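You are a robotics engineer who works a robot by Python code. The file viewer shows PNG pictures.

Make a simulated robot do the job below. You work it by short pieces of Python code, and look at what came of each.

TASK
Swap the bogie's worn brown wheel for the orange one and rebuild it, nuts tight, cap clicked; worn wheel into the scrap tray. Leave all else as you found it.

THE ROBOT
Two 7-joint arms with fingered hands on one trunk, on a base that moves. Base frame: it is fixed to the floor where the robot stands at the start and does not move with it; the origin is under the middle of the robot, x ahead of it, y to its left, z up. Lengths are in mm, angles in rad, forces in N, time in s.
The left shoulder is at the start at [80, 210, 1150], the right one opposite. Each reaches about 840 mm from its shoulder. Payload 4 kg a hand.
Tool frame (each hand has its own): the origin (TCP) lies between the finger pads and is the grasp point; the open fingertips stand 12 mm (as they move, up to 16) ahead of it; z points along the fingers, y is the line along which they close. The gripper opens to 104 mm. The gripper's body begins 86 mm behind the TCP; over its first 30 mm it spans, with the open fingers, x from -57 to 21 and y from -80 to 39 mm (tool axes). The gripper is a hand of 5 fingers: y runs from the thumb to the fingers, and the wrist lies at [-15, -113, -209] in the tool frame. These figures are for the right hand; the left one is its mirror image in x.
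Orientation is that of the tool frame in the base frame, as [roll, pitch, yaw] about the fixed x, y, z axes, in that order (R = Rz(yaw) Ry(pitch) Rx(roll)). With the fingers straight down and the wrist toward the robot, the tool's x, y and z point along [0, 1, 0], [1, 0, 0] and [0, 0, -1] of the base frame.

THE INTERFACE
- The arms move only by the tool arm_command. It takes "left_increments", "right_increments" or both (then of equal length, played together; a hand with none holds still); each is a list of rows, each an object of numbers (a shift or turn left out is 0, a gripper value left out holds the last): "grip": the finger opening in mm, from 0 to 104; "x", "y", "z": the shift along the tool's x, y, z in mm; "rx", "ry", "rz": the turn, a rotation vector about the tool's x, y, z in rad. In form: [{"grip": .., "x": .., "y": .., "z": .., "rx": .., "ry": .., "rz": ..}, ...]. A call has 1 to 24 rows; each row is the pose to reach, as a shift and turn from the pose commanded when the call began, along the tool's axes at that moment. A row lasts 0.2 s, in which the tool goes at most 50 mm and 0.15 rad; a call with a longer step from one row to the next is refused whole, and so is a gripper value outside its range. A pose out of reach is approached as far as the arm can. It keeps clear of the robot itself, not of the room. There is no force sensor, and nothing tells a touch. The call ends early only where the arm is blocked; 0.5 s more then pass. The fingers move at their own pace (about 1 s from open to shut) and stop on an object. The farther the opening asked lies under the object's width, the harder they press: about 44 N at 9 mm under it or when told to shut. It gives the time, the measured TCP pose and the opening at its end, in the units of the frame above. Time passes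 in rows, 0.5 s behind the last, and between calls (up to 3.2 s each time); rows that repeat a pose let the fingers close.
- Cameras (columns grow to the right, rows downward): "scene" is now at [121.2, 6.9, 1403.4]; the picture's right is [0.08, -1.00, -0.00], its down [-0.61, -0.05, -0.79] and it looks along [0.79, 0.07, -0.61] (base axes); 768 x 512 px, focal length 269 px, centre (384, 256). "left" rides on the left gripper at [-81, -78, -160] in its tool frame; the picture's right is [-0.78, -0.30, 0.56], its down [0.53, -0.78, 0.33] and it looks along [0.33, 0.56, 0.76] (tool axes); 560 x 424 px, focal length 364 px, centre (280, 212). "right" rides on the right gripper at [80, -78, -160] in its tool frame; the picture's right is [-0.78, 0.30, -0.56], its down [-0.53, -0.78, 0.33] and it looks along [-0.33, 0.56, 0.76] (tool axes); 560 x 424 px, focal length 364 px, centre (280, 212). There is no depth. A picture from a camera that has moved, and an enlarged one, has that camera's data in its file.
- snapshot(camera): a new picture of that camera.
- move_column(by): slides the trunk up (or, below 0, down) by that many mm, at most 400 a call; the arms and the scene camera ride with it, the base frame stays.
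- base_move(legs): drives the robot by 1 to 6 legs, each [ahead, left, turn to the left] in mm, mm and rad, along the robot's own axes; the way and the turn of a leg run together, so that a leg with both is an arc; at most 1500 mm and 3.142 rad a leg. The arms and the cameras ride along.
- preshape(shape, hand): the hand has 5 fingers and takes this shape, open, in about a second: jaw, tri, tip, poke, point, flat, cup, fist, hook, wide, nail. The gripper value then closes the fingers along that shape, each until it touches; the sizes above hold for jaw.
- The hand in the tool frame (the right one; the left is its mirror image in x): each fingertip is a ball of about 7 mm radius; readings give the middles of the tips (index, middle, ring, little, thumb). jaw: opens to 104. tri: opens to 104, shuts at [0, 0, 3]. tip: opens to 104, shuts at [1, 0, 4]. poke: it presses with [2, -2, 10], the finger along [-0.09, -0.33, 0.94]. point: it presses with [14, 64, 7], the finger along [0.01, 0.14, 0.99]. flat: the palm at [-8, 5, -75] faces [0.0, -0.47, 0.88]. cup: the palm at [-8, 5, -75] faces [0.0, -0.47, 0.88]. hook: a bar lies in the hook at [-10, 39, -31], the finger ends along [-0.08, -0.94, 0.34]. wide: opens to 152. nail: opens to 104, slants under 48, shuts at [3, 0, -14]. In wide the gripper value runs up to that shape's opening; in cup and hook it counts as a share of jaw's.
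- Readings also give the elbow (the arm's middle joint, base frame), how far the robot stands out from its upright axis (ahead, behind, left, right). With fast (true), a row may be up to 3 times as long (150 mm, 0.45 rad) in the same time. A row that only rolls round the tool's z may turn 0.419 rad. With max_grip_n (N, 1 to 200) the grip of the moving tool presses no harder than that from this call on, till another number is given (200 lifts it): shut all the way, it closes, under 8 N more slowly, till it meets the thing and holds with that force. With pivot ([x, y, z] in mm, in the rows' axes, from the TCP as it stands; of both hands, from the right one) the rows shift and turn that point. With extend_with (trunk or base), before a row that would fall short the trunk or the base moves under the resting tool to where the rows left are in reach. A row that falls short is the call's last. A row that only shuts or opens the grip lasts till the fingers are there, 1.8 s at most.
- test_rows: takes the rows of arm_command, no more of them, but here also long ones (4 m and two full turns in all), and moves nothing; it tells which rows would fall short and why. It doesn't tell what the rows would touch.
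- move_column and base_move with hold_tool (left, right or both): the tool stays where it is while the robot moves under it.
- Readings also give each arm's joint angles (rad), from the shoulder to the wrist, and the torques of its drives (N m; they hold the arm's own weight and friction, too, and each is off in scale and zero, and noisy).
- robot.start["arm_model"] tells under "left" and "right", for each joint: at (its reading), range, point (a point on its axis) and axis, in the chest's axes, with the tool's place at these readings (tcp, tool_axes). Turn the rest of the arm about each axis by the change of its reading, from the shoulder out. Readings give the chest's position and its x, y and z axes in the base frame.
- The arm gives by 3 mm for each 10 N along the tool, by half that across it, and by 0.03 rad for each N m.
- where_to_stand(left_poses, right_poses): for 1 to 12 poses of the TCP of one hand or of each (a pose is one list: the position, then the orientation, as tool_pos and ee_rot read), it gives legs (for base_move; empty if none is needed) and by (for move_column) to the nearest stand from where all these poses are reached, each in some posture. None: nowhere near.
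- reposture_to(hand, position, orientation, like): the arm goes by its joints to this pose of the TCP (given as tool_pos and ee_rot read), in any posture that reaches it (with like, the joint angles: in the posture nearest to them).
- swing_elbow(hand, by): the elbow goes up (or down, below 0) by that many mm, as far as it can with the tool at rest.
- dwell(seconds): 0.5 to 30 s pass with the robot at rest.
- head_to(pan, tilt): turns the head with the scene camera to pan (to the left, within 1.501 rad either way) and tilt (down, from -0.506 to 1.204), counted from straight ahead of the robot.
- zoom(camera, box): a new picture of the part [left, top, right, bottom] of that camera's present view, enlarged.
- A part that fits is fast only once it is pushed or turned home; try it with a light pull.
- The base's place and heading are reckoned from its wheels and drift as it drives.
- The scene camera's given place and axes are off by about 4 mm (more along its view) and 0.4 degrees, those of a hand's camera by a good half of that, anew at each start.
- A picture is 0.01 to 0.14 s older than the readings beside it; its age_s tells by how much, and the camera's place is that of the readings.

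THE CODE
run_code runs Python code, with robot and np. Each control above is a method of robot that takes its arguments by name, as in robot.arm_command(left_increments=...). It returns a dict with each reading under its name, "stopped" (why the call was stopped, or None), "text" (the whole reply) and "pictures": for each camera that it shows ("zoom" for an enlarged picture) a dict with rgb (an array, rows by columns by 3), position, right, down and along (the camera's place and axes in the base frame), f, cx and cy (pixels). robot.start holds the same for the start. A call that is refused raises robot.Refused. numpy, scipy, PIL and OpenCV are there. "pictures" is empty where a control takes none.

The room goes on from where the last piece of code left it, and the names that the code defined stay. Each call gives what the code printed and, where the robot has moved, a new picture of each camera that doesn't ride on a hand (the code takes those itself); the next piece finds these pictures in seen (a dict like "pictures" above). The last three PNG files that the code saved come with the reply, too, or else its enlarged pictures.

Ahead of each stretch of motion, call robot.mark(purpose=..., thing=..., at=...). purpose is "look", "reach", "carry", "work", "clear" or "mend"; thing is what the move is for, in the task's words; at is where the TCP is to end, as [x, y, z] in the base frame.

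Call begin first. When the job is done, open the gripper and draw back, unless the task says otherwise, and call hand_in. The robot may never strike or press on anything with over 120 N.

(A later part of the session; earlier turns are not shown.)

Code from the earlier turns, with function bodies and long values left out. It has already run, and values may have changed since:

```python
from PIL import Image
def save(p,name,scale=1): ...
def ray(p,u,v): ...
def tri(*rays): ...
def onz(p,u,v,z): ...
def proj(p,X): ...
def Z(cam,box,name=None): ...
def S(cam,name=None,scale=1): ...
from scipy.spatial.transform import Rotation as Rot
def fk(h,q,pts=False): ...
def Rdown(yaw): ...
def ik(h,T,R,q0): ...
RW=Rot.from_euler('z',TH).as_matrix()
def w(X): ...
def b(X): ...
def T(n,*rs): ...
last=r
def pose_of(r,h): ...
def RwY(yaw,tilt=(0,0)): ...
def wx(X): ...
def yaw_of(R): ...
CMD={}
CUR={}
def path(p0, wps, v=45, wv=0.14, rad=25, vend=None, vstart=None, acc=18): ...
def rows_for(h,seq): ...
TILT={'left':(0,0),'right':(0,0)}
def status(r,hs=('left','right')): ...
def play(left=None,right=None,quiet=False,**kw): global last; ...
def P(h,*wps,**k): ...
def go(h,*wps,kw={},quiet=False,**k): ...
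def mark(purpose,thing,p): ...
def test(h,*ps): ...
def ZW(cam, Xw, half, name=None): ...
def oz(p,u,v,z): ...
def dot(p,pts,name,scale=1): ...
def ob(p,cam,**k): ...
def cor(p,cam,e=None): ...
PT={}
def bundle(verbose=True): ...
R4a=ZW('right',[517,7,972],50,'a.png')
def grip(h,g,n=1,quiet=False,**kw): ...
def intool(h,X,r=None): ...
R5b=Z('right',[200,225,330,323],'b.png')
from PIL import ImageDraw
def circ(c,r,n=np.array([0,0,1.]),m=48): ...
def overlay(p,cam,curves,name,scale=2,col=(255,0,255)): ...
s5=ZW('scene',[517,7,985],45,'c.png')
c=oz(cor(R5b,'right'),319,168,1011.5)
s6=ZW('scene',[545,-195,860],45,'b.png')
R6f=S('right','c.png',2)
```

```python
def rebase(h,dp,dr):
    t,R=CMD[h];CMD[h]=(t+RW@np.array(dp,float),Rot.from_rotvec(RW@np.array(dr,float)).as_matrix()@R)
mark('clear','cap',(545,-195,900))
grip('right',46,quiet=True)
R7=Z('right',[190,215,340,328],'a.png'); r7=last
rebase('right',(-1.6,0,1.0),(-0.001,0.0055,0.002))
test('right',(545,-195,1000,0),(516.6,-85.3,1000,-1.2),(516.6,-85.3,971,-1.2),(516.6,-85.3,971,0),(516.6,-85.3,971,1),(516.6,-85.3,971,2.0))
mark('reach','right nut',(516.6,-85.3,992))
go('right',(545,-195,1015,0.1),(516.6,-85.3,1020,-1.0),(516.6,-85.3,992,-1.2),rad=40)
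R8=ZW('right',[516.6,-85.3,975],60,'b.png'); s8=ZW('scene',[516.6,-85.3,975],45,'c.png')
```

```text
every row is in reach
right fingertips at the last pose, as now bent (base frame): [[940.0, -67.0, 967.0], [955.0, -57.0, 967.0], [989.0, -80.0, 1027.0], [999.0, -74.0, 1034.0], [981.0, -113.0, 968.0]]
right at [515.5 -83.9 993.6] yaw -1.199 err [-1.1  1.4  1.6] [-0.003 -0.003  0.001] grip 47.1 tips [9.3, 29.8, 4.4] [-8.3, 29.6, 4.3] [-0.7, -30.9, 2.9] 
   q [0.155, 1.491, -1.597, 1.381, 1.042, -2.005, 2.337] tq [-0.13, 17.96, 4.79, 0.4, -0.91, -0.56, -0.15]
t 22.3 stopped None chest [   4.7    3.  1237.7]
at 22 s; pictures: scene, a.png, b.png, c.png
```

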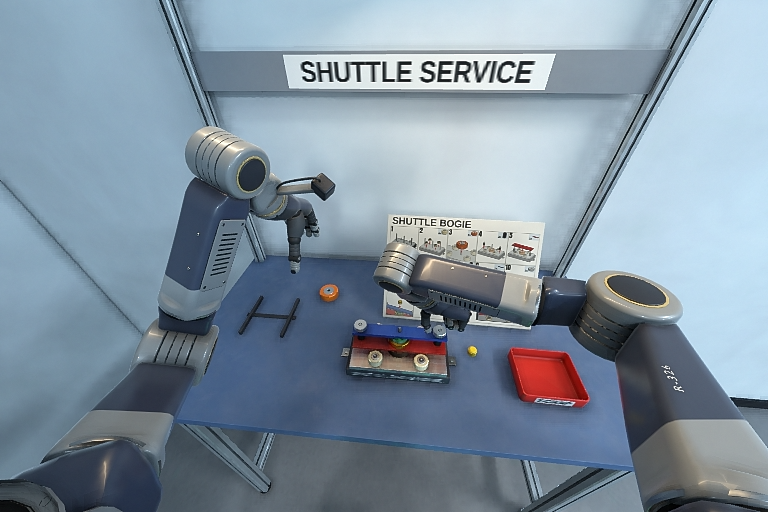

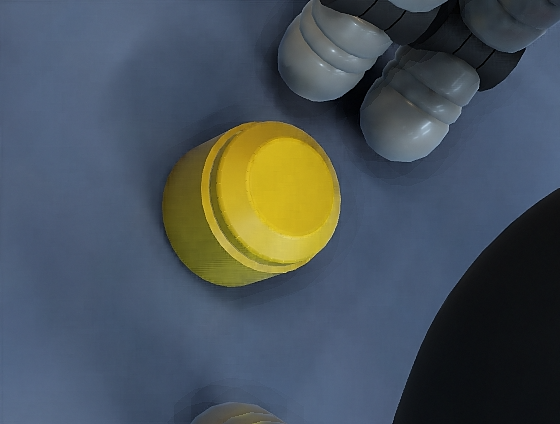

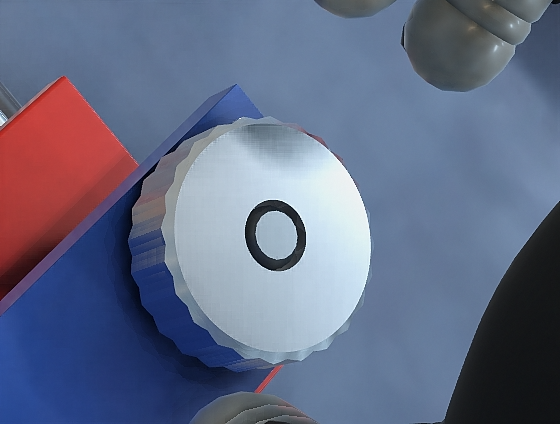

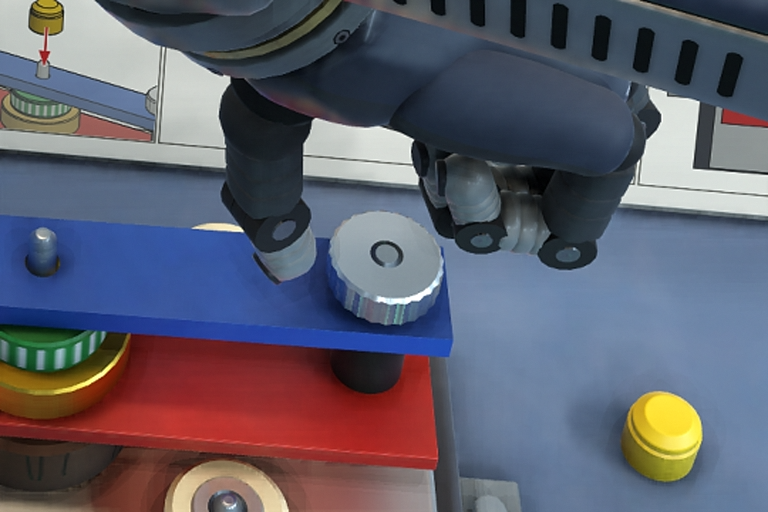

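```python
ob(R8,'right',Rnut=(276,235),blueBR=(238,84),redBR=(64,76))
ob(s8,'scene',Rnut=(386,253),blueFR=(452,341),redFR=(437,460),capT=(663,411),Cpost=(43,235))
ob(R7,'right',capT=(290,186))
ob(R5b,'right',Cpost=(189,289))
ob(s5,'scene',Cpost=(384,282))
bundle()
print(oz(cor(R8,'right'),276,235,PT['Rnut'][2]),intool('right',oz(cor(R8,'right'),276,235,PT['Rnut'][2])))
```

```text
res scene blueFL [-0.6  0.2]
  res left blueFL [ 0.5 -0.4]
  res right Rnut [ 0.1 -1.2]
  res right blueFR [-0.3  0.6]
  res right orange [ 0.4 -0.7]
  res scene Rnut [0.3 0.6]
scene [0.6 0.9 2.6] [-0.0018 -0.0033  0.0017] [1.5 1.6 1.4]
left [ 2.2 -1.   0.1] [0.0009 0.0003 0.0016] [1.4 0.9 1.3]
right [-0.3 -1.8 -3.6] [-0.001  -0.0024 -0.0014] [0.5 0.6 1. ]
Cpost [516.8   8.3 971.8] [1.3 0.5 2. ]
Lbolt [516.5 145.1 857.6] [0.9 0.8 2.2]
Lnut [516.7 100.4 974.6] [0.9 0.6 1.6]
LtabBL [528.4 154.6 853.2] [1.  0.9 2.6]
LtabFL [505.  154.2 854.6] [0.9 0.8 2.2]
Rbolt [ 515.5 -129.2  856.5] [0.7 0.5 1.5]
Rnut [516.3 -84.  973.7] [0.5 0.5 0.9]
RtabBR [ 526.9 -138.9  853.8] [1.7 0.6 3. ]
RtabFR [ 504.2 -138.3  853.4] [0.7 0.5 1.6]
blueBR [ 530.7 -102.   960.2] [0.5 0.5 0.9]
blueFL [502.1 118.3 959.6] [0.8 0.7 1.6]
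blueFR [ 501.4 -101.6  959.2] [0.5 0.5 1. ]
cap [516.4   8.5 978.8] [0.8 0.5 1.3]
capT [ 538.4 -178.9  879. ] [6.1 2.1 9.1]
orange [716.8 239.5 873.3] [4.3 3.  5.3]
redBL [544.7 117.9 922.7] [1.5 0.7 5.6]
redFL [489.3 118.3 923.6] [0.8 0.7 1.7]
redFR [ 488.8 -101.7  922.4] [0.6 0.5 1.2]
cost 51.92073521620175
[515.97 -83.38 973.73] [ 0.56 -0.38 19.87]
at 22 s; pictures: none, as the robot has not moved
```

```python
mark('reach','right nut',(516.8,-84.6,971))
go('right',(516.8,-84.6,971,-1.2),v=15)
BOX=[200,225,340,331]
R9=Z('right',BOX,'a.png')
grip('right',21,max_grip_n=35)
R9b=Z('right',BOX,'b.png');s9=ZW('scene',[516.6,-85.3,975],35,'c.png')
```

```text
right at [516.9 -82.4 973. ] yaw -1.199 err [0.1 2.2 2. ] [-0.001 -0.005  0.001] grip 47.2 tips [9.3, 29.8, 4.4] [-8.3, 29.6, 4.3] [-1.0, -30.6, 2.2] 
   q [0.147, 1.494, -1.672, 1.365, 1.075, -1.934, 2.37] tq [0.1, 15.49, 3.5, 0.71, -0.77, -0.28, -0.15]
t 23.1 stopped None chest [   5.3    3.  1237.9]
right at [516.9 -81.9 972.7] yaw -1.197 err [0.1 2.7 1.7] [ 0.003 -0.003  0.003] grip 24.0 tips [8.8, 15.6, 2.4] [-8.5, 18.9, 3.4] [0.8, -17.9, 2.2] 
   q [0.148, 1.494, -1.672, 1.367, 1.075, -1.932, 2.368] tq [0.36, 16.47, 3.12, 0.21, -0.97, -0.52, -0.03]
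t 24.2 stopped None chest [   5.4    3.2 1237.9]
at 24 s; pictures: scene, a.png, b.png, c.png
```

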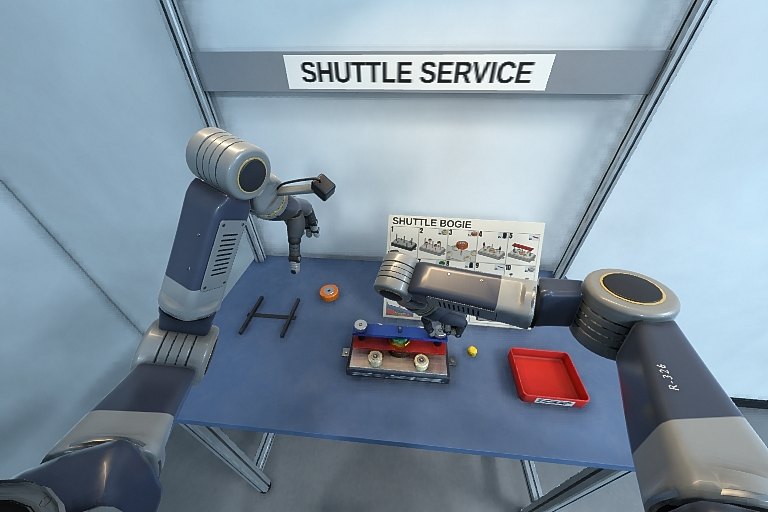

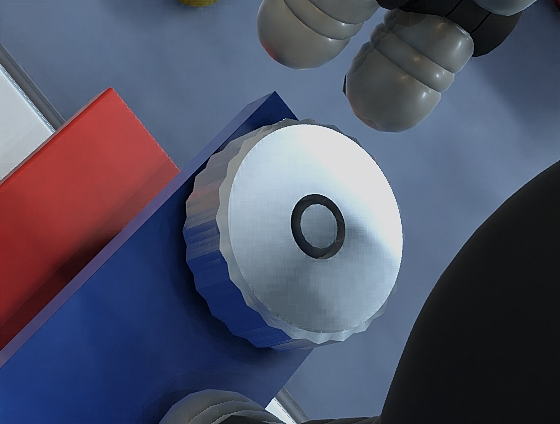

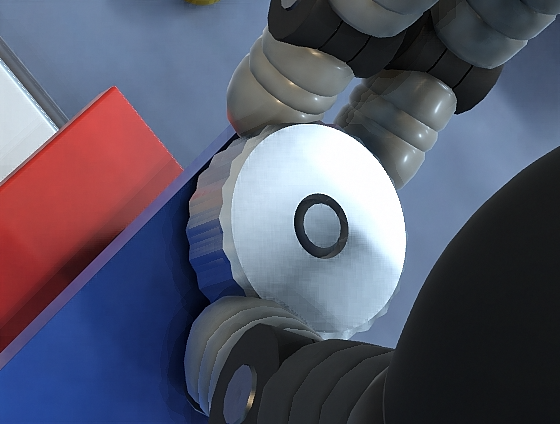

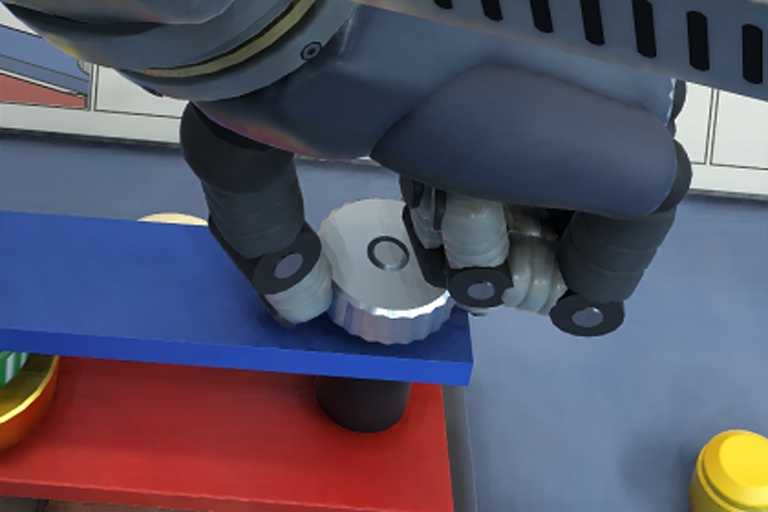

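```python
def turnseq(h,y1,step=0.25,dz=0,g=None):
    p=CUR[h].copy();d=y1-p[3];n=int(np.ceil(abs(d)/step))+2
    wts=np.r_[.35,.7,np.ones(n-4),.7,.35] if n>4 else np.ones(n);u=np.cumsum(wts)/wts.sum()
    return [(p+np.array([0,0,dz*k,d*k]),g if i==0 else None) for i,k in enumerate(u)]
mark('work','right nut',CUR['right'])
play(right=turnseq('right',1.9,0.22))
R10=Z('right',BOX,'a.png');s10=ZW('scene',[516.6,-85.3,975],35,'b.png')
```

```text
right at [512.6 -84.9 973.9] yaw 1.894 err [-4.2 -0.3  2.9] [ 0.005 -0.009 -0.006] grip 21.1 tips [12.2, 13.9, 3.1] [-9.2, 18.9, 3.4] [-0.6, -21.1, 4.7] 
   q [0.536, 1.44, -1.587, 1.145, 2.091, -1.332, -1.382] tq [-0.14, 17.35, 4.7, 0.27, 0.22, 0.3, -0.18]
t 28.1 stopped None chest [   2.6    1.9 1240.1]
at 28 s; pictures: scene, a.png, b.png
```

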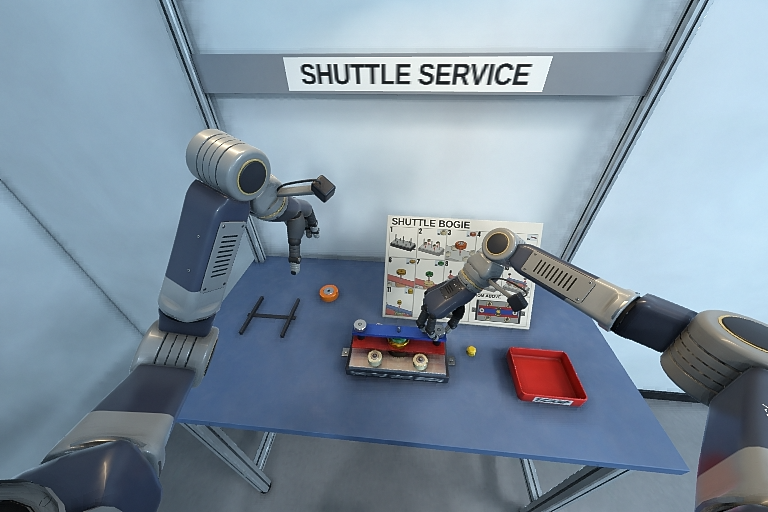

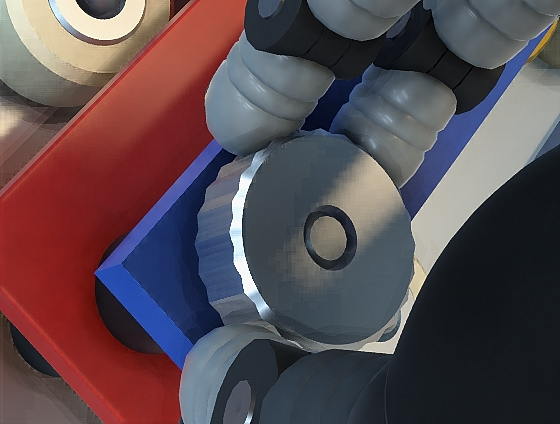

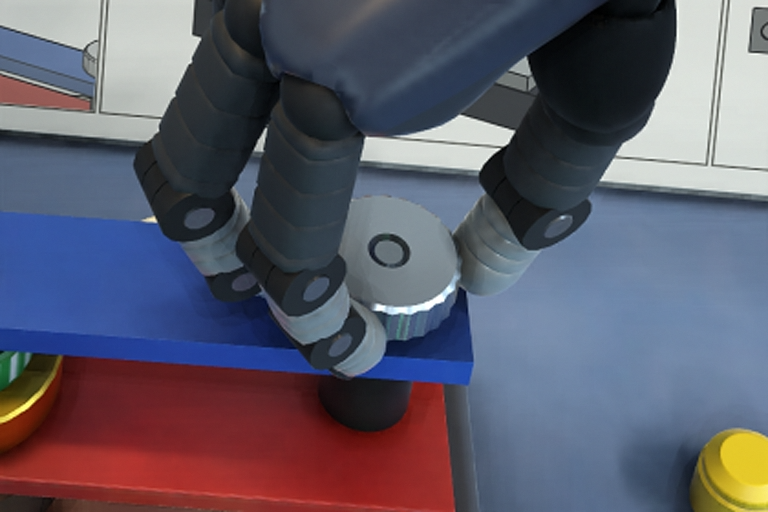

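```python
print(oz(cor(R10,'right'),329,238,973.7), oz(cor(R9,'right'),320,227,973.7))
ob(R9,'right',Rnut=(318,226),blueBR=(274,91),redBR=(110,88))
ob(R10,'right',blueFR=(123,263),redFR=(-8,283)) if False else ob(R10,'right',blueFR=(123,263))
grip('right',44)
R11=Z('right',BOX,'a.png')
Z('right',[265,265,300,300],'b.png')
```

```text
[518.02 -82.39 973.7 ] [515.14 -85.06 973.7 ]
right at [515.6 -83.3 973.3] yaw 1.897 err [-1.2  1.3  2.3] [ 0.003 -0.005 -0.003] grip 49.0 tips [9.2, 31.6, 4.1] [-9.0, 33.3, 3.1] [-0.1, -30.0, 3.3] 
   q [0.532, 1.44, -1.585, 1.141, 2.093, -1.337, -1.386] tq [0.23, 17.91, 4.5, 0.58, 0.42, 0.09, -0.08]
t 29.2 stopped None chest [   4.3    2.4 1238.9]
at 29 s; pictures: scene, a.png, b.png
```

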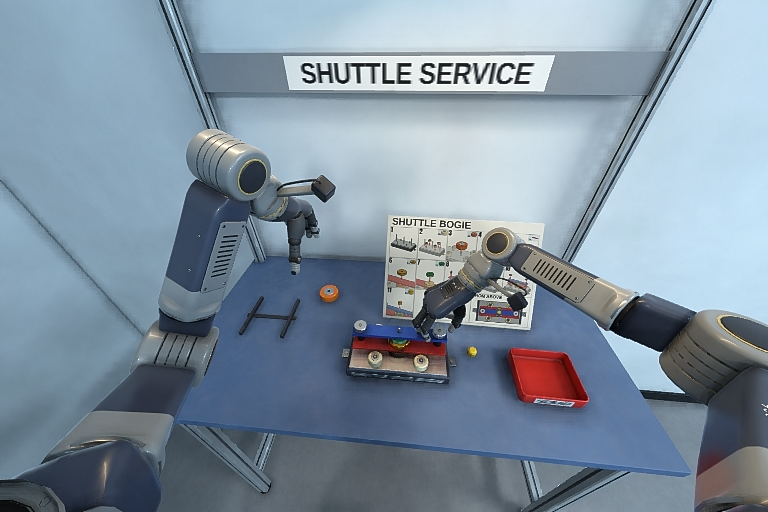

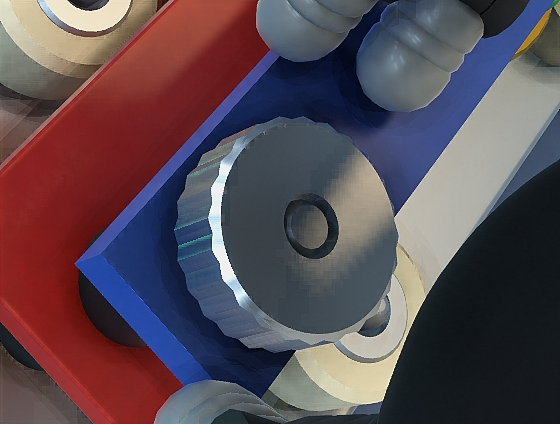

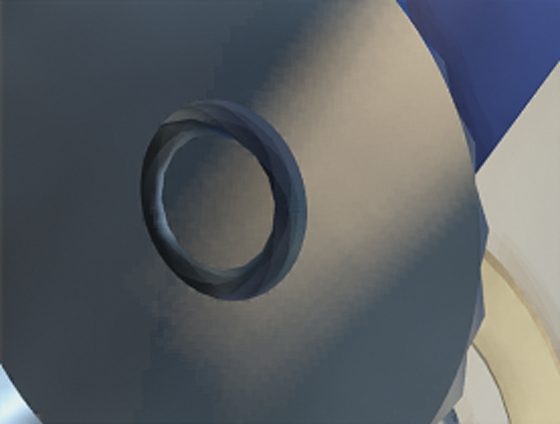

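```python
ob(R11,'right',Rnut=(309,227),blueFR=(101,252))
def stroke(h,xy,z,y0,y1,g,dz_pull=0,back=True,step=0.25,gopen=None,**kw):
    # open swing back to y0 (a little raised), grip, turn to y1
    seq=[]
    if back:
        p=CUR[h].copy();p[:3]=[xy[0],xy[1],z+4];seq.append((p.copy(),gopen))
        if gopen is not None: seq.append((p.copy(),None))
        d=y0-p[3];n=int(np.ceil(abs(d)/0.4))+1;wts=np.r_[.5,np.ones(n-2),.5];u=np.cumsum(wts)/wts.sum()
        seq+=[(p+np.array([0,0,0,d*k]),None) for k in u]
        q=np.array([xy[0],xy[1],z,y0]);seq+=[(q,None),(q,None),(q,g)]
        play(**{h:seq},quiet=True,**kw)
    s=[]
    if dz_pull:
        p=CUR[h].copy();p[2]+=dz_pull;s=[(p,None)]
    t=turnseq(h,y1,step)
    s+=[(x+np.array([0,0,dz_pull,0]),None) for x,_ in t]
    return play(**{h:s},**kw)
stroke('right',(516.9,-85.3),971.3,-1.15,1.95,23.5,dz_pull=1.5,max_grip_n=20)
R12=Z('right',BOX,'a.png');Z('right',[265,265,300,300],'b.png')
```

```text
right at [515.6 -84.6 973.8] yaw 1.950 err [-1.3  0.7  1. ] [-0.001 -0.004  0.   ] grip 25.5 tips [9.0, 19.5, 4.3] [-8.7, 18.6, 2.8] [-0.6, -20.5, 3.8] 
   q [0.508, 1.459, -1.607, 1.107, 2.124, -1.365, -1.443] tq [-0.23, 18.71, 4.77, 0.58, 0.77, 0.15, -0.09]
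t 37.4 stopped None chest [   6.9    2.7 1241.3]
at 37 s; pictures: scene, a.png, b.png
```

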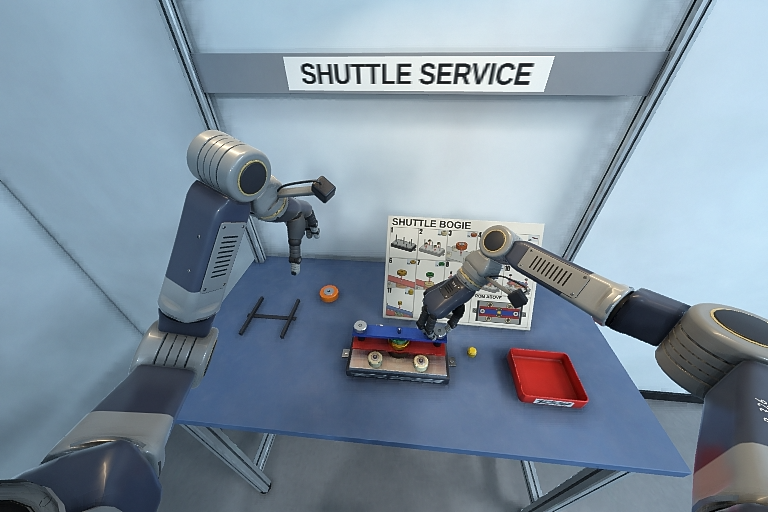

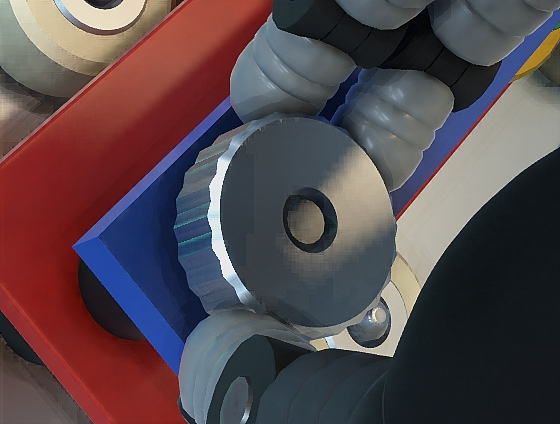

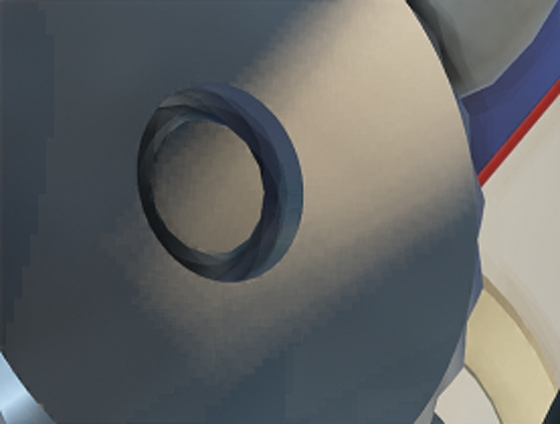

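```python
stroke('right',(517.2,-85.1),972,-1.15,1.95,23.5,dz_pull=2.5,gopen=44,max_grip_n=20)
R13=Z('right',BOX,'a.png');Z('right',[265,265,300,300],'b.png')
```

```text
right at [516.2 -85.7 975.2] yaw 1.943 err [-1.  -0.6  0.7] [ 0.001  0.002 -0.007] grip 25.0 tips [9.1, 19.0, 4.0] [-8.4, 20.0, 3.2] [0.8, -19.5, 4.0] 
   q [0.511, 1.466, -1.606, 1.107, 2.135, -1.37, -1.435] tq [-0.41, 20.01, 5.79, 0.08, 1.02, 0.69, -0.17]
t 45.5 stopped None chest [   4.9    2.1 1237.7]
at 46 s; pictures: scene, a.png, b.png
```

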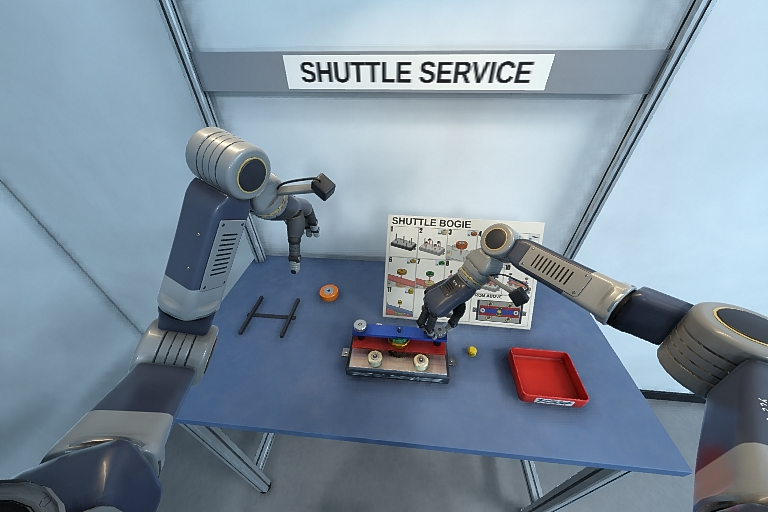

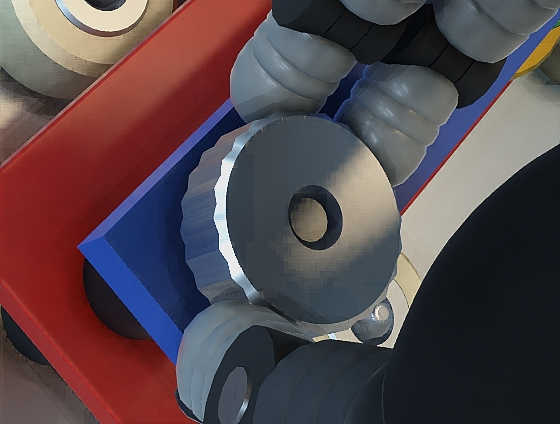

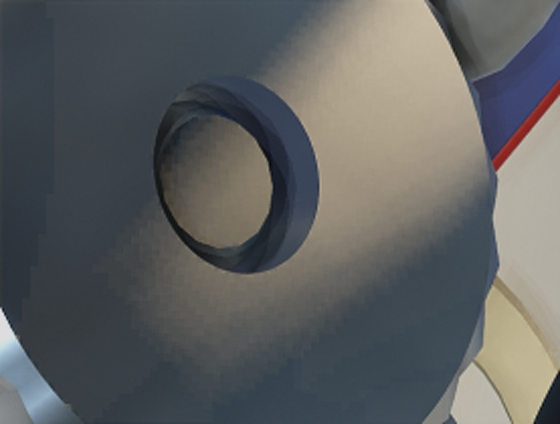

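```python
stroke('right',(517.2,-85.1),972.5,-1.15,1.95,23.5,dz_pull=2.5,gopen=44,max_grip_n=20)
R14=Z('right',BOX,'a.png');Z('right',[265,265,300,300],'b.png')
```

```text
right at [517.4 -84.5 976.1] yaw 1.949 err [0.2 0.6 1.1] [ 0.008  0.001 -0.001] grip 24.8 tips [8.9, 18.4, 4.3] [-9.3, 17.3, 3.4] [0.0, -20.3, 3.2] 
   q [0.508, 1.459, -1.599, 1.1, 2.131, -1.374, -1.443] tq [0.6, 19.87, 4.58, 0.41, 0.39, -0.06, -0.03]
t 54.0 stopped None chest [   6.3    3.3 1238.9]
at 54 s; pictures: scene, a.png, b.png
```

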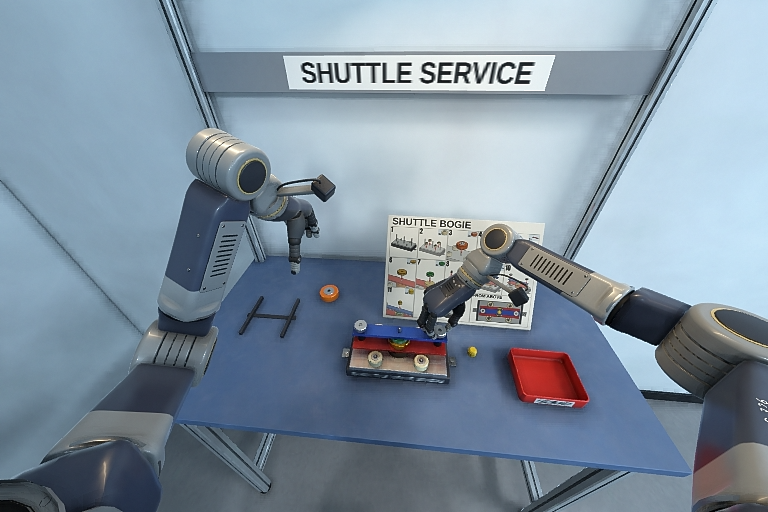

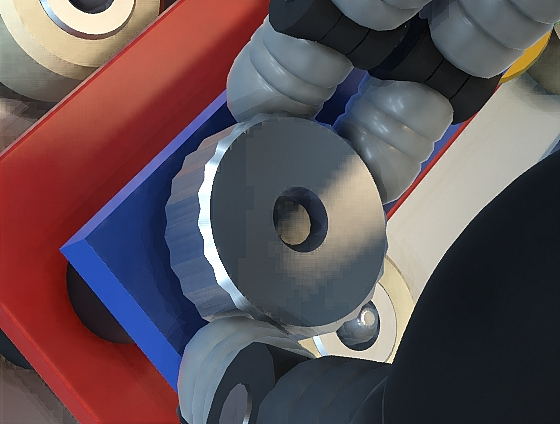

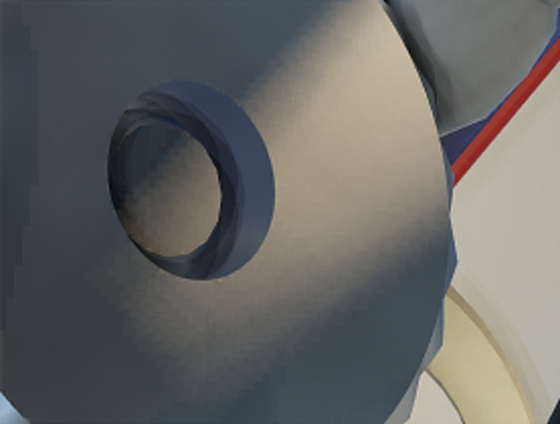

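```python
stroke('right',(517.2,-85.1),973,-1.15,1.95,23.5,dz_pull=3,gopen=44,max_grip_n=20)
R15=Z('right',BOX,'a.png');Z('right',[265,265,300,300],'b.png')
```

```text
right at [516.9 -83.7 976.5] yaw 1.944 err [-0.3  1.4  0.5] [ 0.005 -0.006 -0.006] grip 24.6 tips [8.7, 20.4, 4.2] [-8.3, 17.0, 2.7] [-1.2, -20.5, 3.1] 
   q [0.511, 1.475, -1.616, 1.112, 2.145, -1.358, -1.443] tq [-0.14, 17.71, 4.52, 0.91, 1.26, -0.54, 0.04]
t 62.3 stopped None chest [   6.4    3.  1240. ]
at 62 s; pictures: scene, a.png, b.png
```

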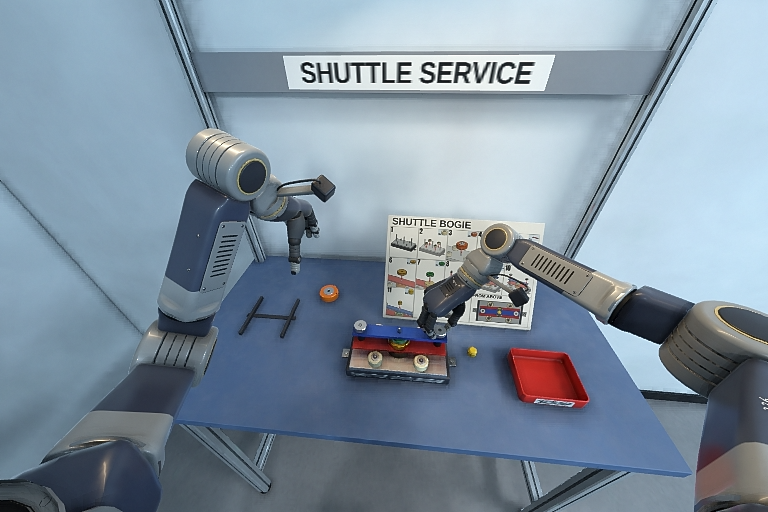

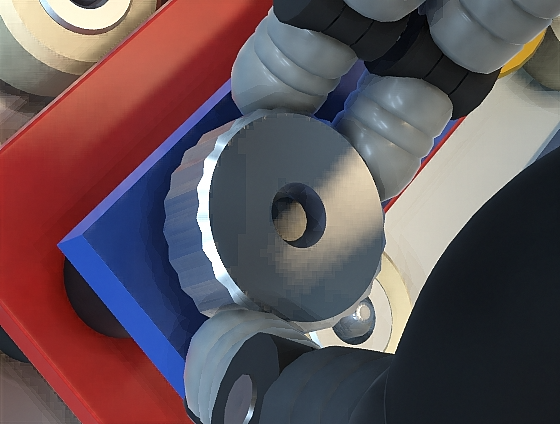

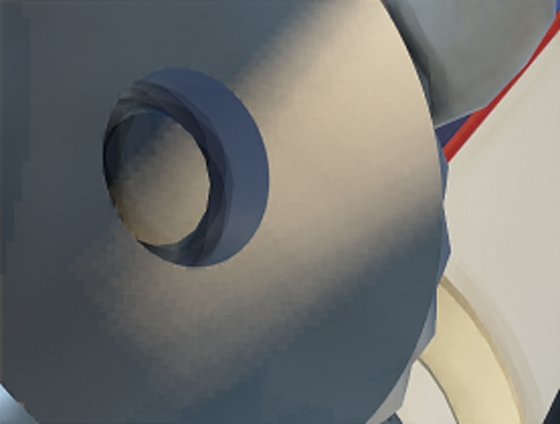

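```python
p=CUR['right'].copy();p[2]+=5
go('right',p,v=3)
R16=Z('right',BOX,'a.png');Z('right',[265,265,300,300],'b.png')
```

```text
right at [516.9 -83.8 980.9] yaw 1.946 err [-0.3  1.3 -0.1] [ 0.001 -0.004 -0.004] grip 24.1 tips [9.4, 18.9, 2.8] [-9.2, 18.0, 4.3] [-0.6, -20.3, 3.6] 
   q [0.511, 1.482, -1.611, 1.114, 2.147, -1.367, -1.435] tq [-0.49, 18.93, 5.78, 0.73, 1.81, -0.16, -0.03]
t 63.2 stopped None chest [   6.1    2.9 1240. ]
at 63 s; pictures: scene, a.png, b.png
```

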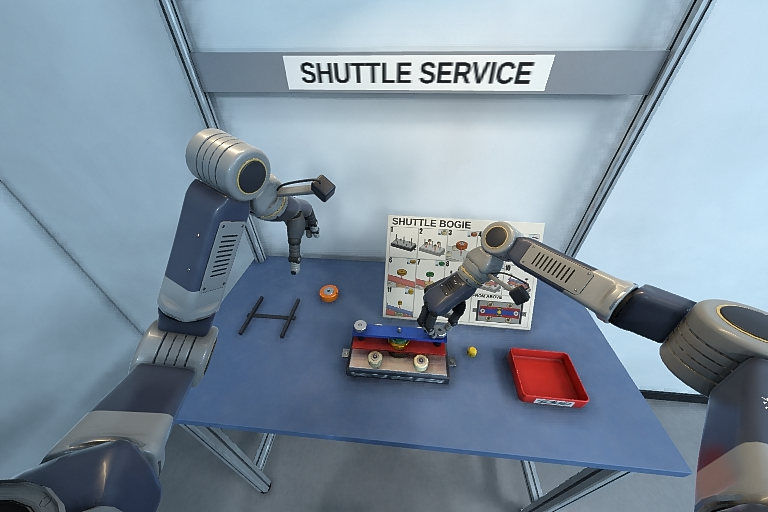

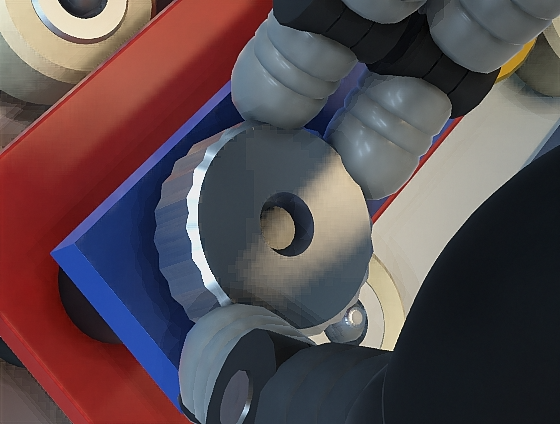

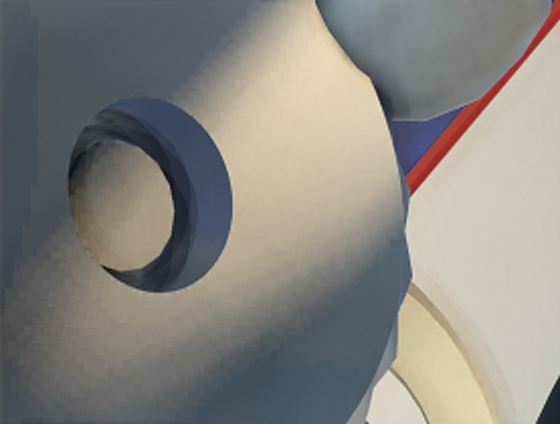

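```python
stroke('right',(517.2,-85.1),972.5,-1.15,1.95,23,dz_pull=3,gopen=44,max_grip_n=25)
R17=Z('right',BOX,'a.png');Z('right',[265,265,300,300],'b.png')
```

```text
right at [517.4 -84.3 975.7] yaw 1.953 err [0.2 0.8 0.2] [ 0.006 -0.003  0.003] grip 24.9 tips [9.0, 21.0, 4.2] [-9.1, 18.3, 2.8] [-0.4, -19.0, 2.9] 
   q [0.51, 1.429, -1.553, 1.103, 2.079, -1.396, -1.435] tq [-0.01, 18.61, 4.92, 1.97, 1.56, -0.31, 0.07]
t 71.6 stopped None chest [   6.7    2.6 1241.8]
at 72 s; pictures: scene, a.png, b.png
```

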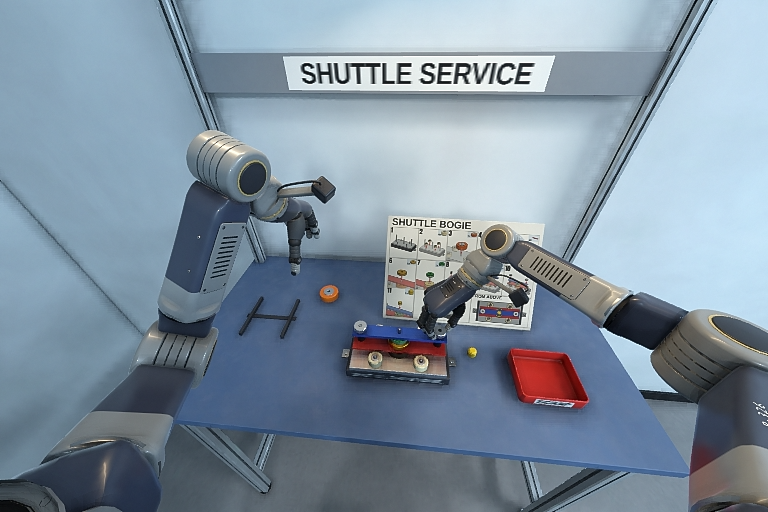

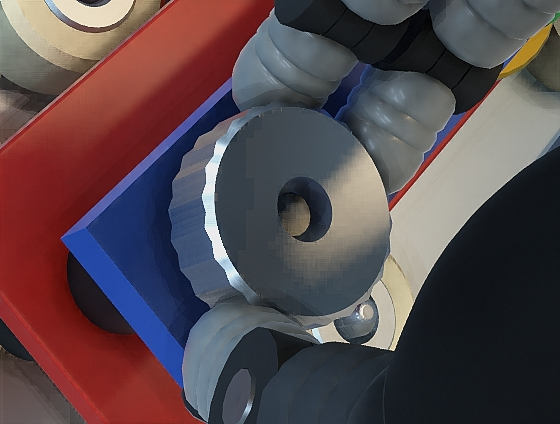

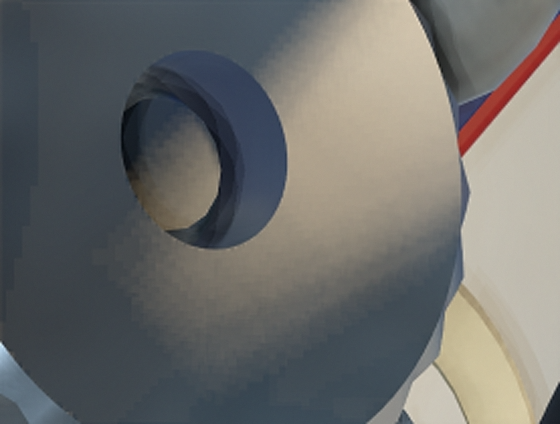

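```python
stroke('right',(517.2,-85.1),973,-1.15,1.95,23,dz_pull=3,gopen=44,max_grip_n=25)
R18=Z('right',BOX,'a.png');Z('right',[265,265,300,300],'b.png')
test('right',(517.2,-85.1,976,2.3),(517.2,-85.1,976,2.6),(517.2,-85.1,976,2.9))
```

```text
right at [517.5 -84.4 976.8] yaw 1.946 err [0.3 0.7 0.8] [ 0.001 -0.005 -0.004] grip 24.1 tips [9.2, 19.2, 3.7] [-7.8, 19.0, 3.4] [0.1, -18.6, 3.4] 
   q [0.511, 1.47, -1.607, 1.108, 2.135, -1.367, -1.438] tq [-0.03, 18.97, 5.74, 0.06, 1.0, 0.25, -0.16]
t 79.9 stopped None chest [   7.     1.8 1239.3]
every row is in reach
right fingertips at the last pose, as now bent (base frame): [[945.0, -94.0, 972.0], [947.0, -78.0, 972.0], [972.0, -63.0, 1039.0], [973.0, -52.0, 1045.0], [983.0, -89.0, 973.0]]
at 80 s; pictures: scene, a.png, b.png
```

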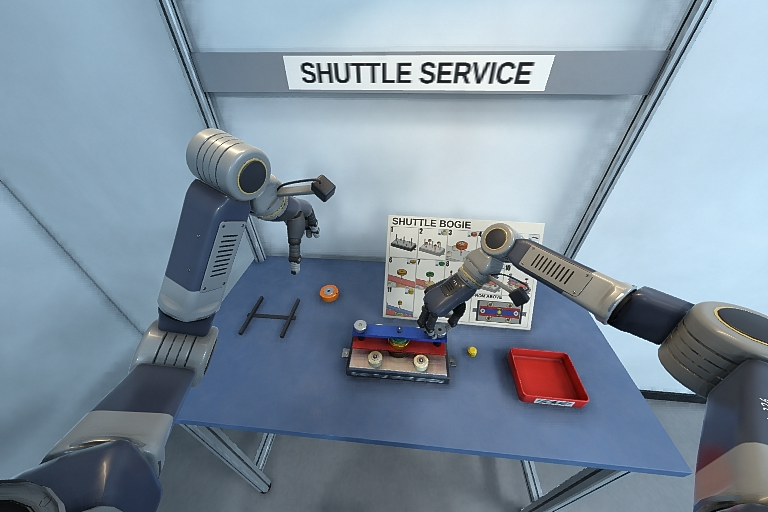

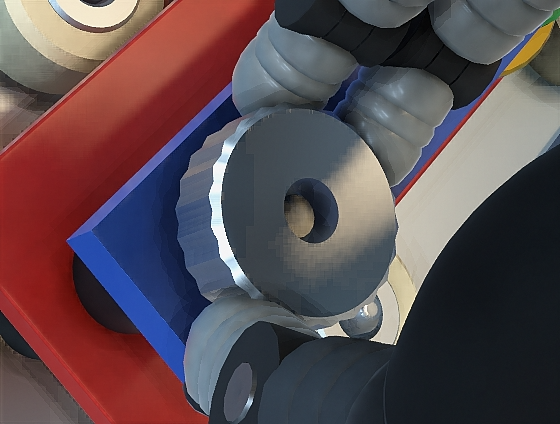

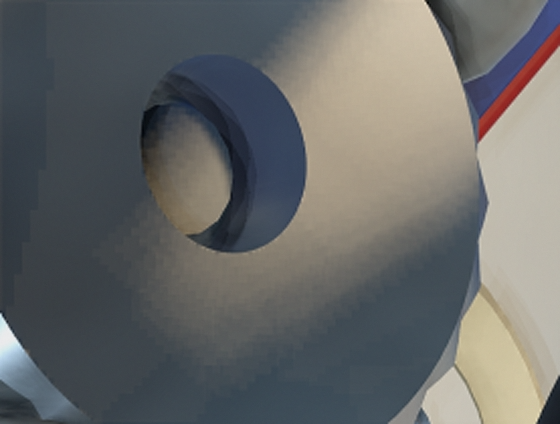

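```python
def rows_for(h,seq):
    t0,R0_=CMD[h];rows=[];
    Rc=RwY(CUR[h][3],TILT[h]);clean=Rot.from_matrix(R0_.T@Rc).magnitude()<1e-6
    for p,g in seq:
        t=b(p[:3]);R=RwY(p[3],TILT[h]);d=R0_.T@(t-t0);rv=Rot.from_matrix(R0_.T@R).as_rotvec()
        if clean: rv=np.array([0,0,-(p[3]-CUR[h][3])])
        row=dict(zip(('x','y','z'),[round(float(v),4) for v in d]));row.update(zip(('rx','ry','rz'),[round(float(v),6) for v in rv]))
        if g is not None: row['grip']=float(g)
        rows.append(row)
    return rows
turned={'right':7*3.1,'left':0}
for z in (973.5,974.2):
    stroke('right',(517.2,-85.1),z,-1.15,2.65,23,dz_pull=3,gopen=44,step=0.33,max_grip_n=25);turned['right']+=3.8
R19=Z('right',BOX,'a.png');s19=ZW('scene',[516.6,-85.3,975],30,'b.png')
```

```text
right at [517.4 -83.2 978.1] yaw 2.649 err [0.2 1.9 1.6] [-0.001  0.002 -0.001] grip 23.6 tips [9.3, 19.1, 4.4] [-8.7, 18.7, 3.7] [0.6, -19.9, 3.2] 
   q [0.209, 1.466, -1.59, 0.721, 2.068, -1.82, -2.089] tq [0.78, 21.99, 3.27, 0.05, 0.33, -0.31, -0.03]
t 88.8 stopped None chest [   6.3    3.3 1245.4]
right at [517.6 -84.1 978.2] yaw 2.651 err [0.4 1.  1. ] [ 0.006 -0.     0.001] grip 22.6 tips [8.5, 18.5, 4.7] [-8.6, 17.2, 3.6] [0.1, -20.0, 2.5] 
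   q [0.213, 1.471, -1.592, 0.724, 2.073, -1.82, -2.094] tq [0.83, 21.68, 2.93, -0.38, -0.26, -0.6, 0.0]
t 98.3 stopped None chest [   7.1    3.8 1243.8]
at 98 s; pictures: scene, a.png, b.png
```

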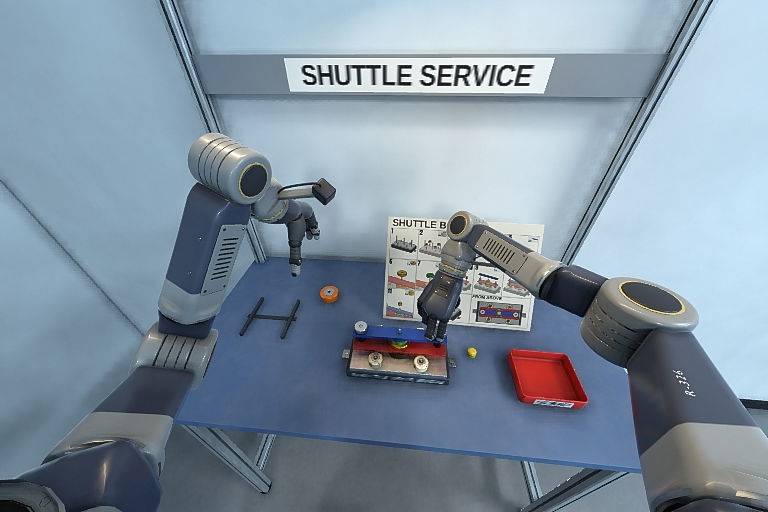

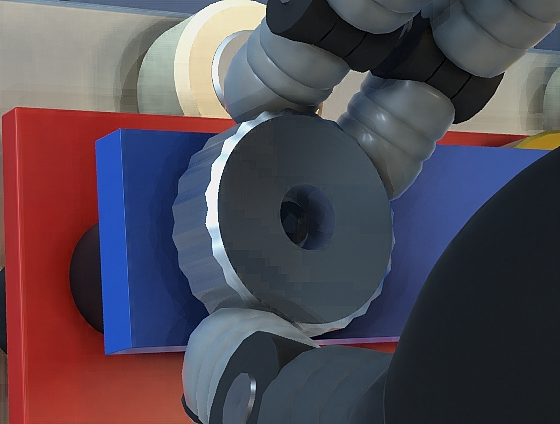

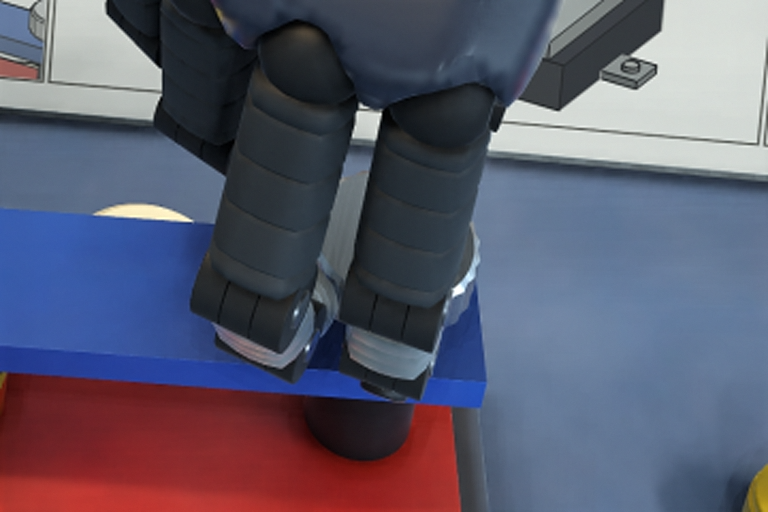

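```python
ob(R19,'right',blueFR=(120,128),blueBR=(131,347),redFR=(15,107))
bundle()
def zline(p,cam,u,v,xy):
    o,d=ray(cor(p,cam),u,v);o=wx(o);d=RW.T@d
    t=((np.array(xy)-o[:2])@d[:2])/(d[:2]@d[:2]);X=o+t*d;return X.round(1)
print(zline(R19,'right',307,217,PT['Rnut'][:2]),zline(R18,'right',311,210,PT['Rnut'][:2]),zline(R11,'right',311,226,PT['Rnut'][:2]))
Z('right',[260,260,300,300],'a.png')
```

```text
res scene blueFL [-0.6  0.2]
  res right Rnut [ 0.1 -1.5]
  res right blueFR [-0.1  0.8]
  res right orange [ 0.3 -0.8]
  res right RtabFR [0.  0.5]
  res scene Rnut [0.3 0.6]
scene [0.5 0.4 2.3] [-0.0021 -0.0035  0.0013] [1.5 1.6 1.4]
left [ 2.1 -0.8 -0.2] [0.0006 0.0005 0.0016] [1.3 0.8 1.3]
right [-0.3 -2.1 -4.3] [-0.0021 -0.0027 -0.0013] [0.5 0.5 0.7]
Cpost [516.4   8.5 972.6] [1.1 0.4 1.8]
Lbolt [516.  145.1 858.4] [0.8 0.7 2.1]
Lnut [516.2 100.5 975.4] [0.8 0.5 1.5]
LtabBL [527.9 154.6 853.8] [0.9 0.8 2.6]
LtabFL [504.6 154.2 855.3] [0.8 0.8 2.2]
Rbolt [ 514.8 -128.9  857.9] [0.6 0.3 1.4]
Rnut [516.  -83.7 974.5] [0.2 0.2 0.8]
RtabBR [ 525.9 -138.5  855.6] [1.6 0.4 2.9]
RtabFR [ 503.5 -137.9  854.8] [0.6 0.3 1.5]
blueBR [ 530.4 -101.6  960.7] [0.2 0.2 0.8]
blueFL [501.6 118.4 960.3] [0.7 0.6 1.6]
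blueFR [ 500.7 -101.4  960.4] [0.2 0.2 0.8]
cap [516.    8.7 979.6] [0.7 0.3 1.2]
capT [ 537.  -178.1  881.4] [5.7 1.9 8.4]
orange [716.  239.4 874. ] [4.2 3.  5.2]
redBL [544.3 117.9 923.3] [1.4 0.6 5.5]
redBR [ 543.5 -101.7  923.9] [0.3 3.9 7.1]
redFL [488.9 118.3 924.3] [0.6 0.6 1.6]
redFR [ 488.2 -101.3  923.8] [0.3 0.3 0.9]
cost 67.89790788780871
[515.2 -84.  980.3] [516.3 -83.9 977.7] [516.5 -84.  974.1]
at 98 s; pictures: a.png
```

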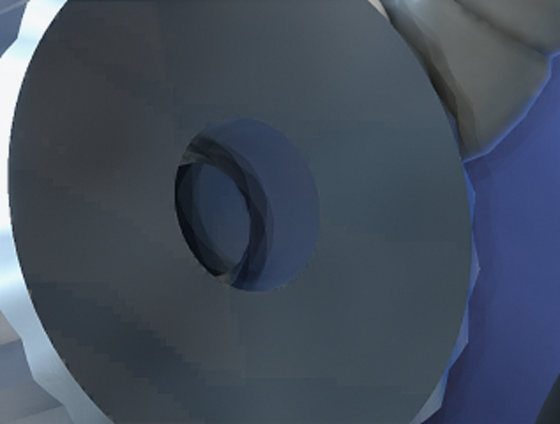

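```python
grip('right',19.5,max_grip_n=30)
Ra=Z('right',BOX,'a.png')
p=CUR['right'].copy();p[2]+=5
go('right',p,v=3)
R20=Z('right',BOX,'b.png')
```

```text
right at [517.8 -84.1 977.8] yaw 2.651 err [0.6 1.  0.6] [ 0.003 -0.001  0.001] grip 21.6 tips [8.2, 17.4, 3.2] [-9.2, 17.0, 3.2] [-0.8, -18.8, 1.6] 
   q [0.213, 1.471, -1.592, 0.724, 2.073, -1.82, -2.094] tq [0.96, 21.95, 3.06, -0.19, 0.07, -0.64, 0.01]
t 99.2 stopped None chest [   7.3    3.8 1243.8]
right at [517.2 -83.4 982.7] yaw 2.651 err [0.  1.7 0.5] [ 0.003 -0.001  0.001] grip 22.9 tips [8.2, 17.4, 3.2] [-8.7, 16.4, 3.1] [-0.1, -19.0, 3.3] 
   q [0.215, 1.477, -1.587, 0.728, 2.073, -1.827, -2.087] tq [0.65, 22.92, 3.51, -0.25, 0.23, -0.7, -0.03]
t 100.1 stopped None chest [   7.3    3.6 1243.8]
at 100 s; pictures: scene, a.png, b.png
```

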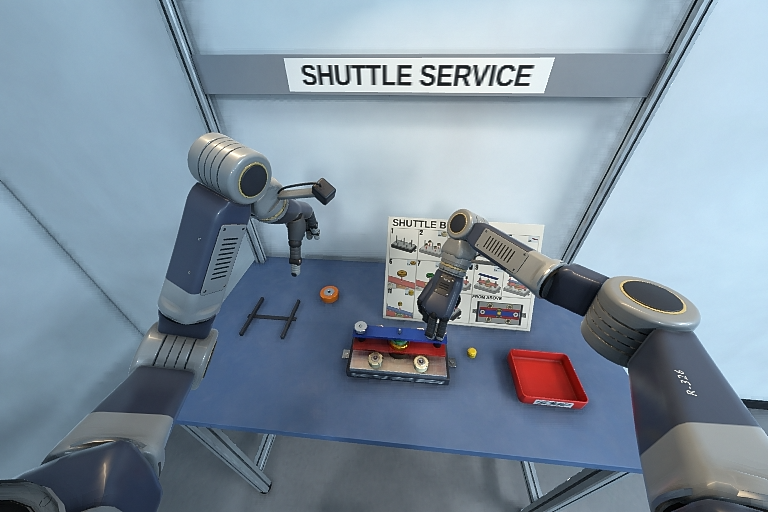

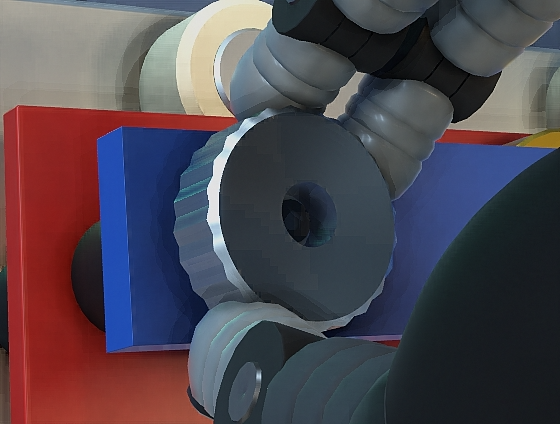

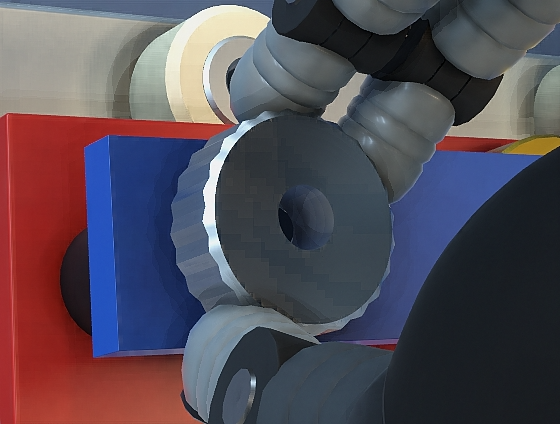

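```python
mark('carry','right nut',(470,-195,862))
s1_=P('right',(517.2,-85.1,1002,2.65),v=8,vstart=4,vend=8)
s2_=path(s1_[-1][0],[(517,-90,1015,2.5),(470,-195,1000,0.9),(470,-195,880,0.2),(470,-195,861.5,0.2)],rad=40,vend=4)
play(right=s1_+s2_)
R21=Z('right',BOX,'a.png');s21=ZW('scene',[470,-195,860],45,'b.png')
```

```text
right at [ 469.5 -194.   862.9] yaw 0.198 err [-0.5  1.   1.4] [ 0.006 -0.004 -0.002] grip 19.7 tips [9.0, 16.6, 4.1] [-8.4, 15.8, 4.4] [0.0, -19.9, 2.7] 
   q [1.105, 1.236, -2.021, 1.862, 0.532, -0.824, 1.007] tq [-0.29, 13.02, 4.0, 2.26, -0.55, 0.19, -0.2]
t 105.4 stopped None chest [   4.9    3.  1243.5]
at 105 s; pictures: scene, a.png, b.png
```

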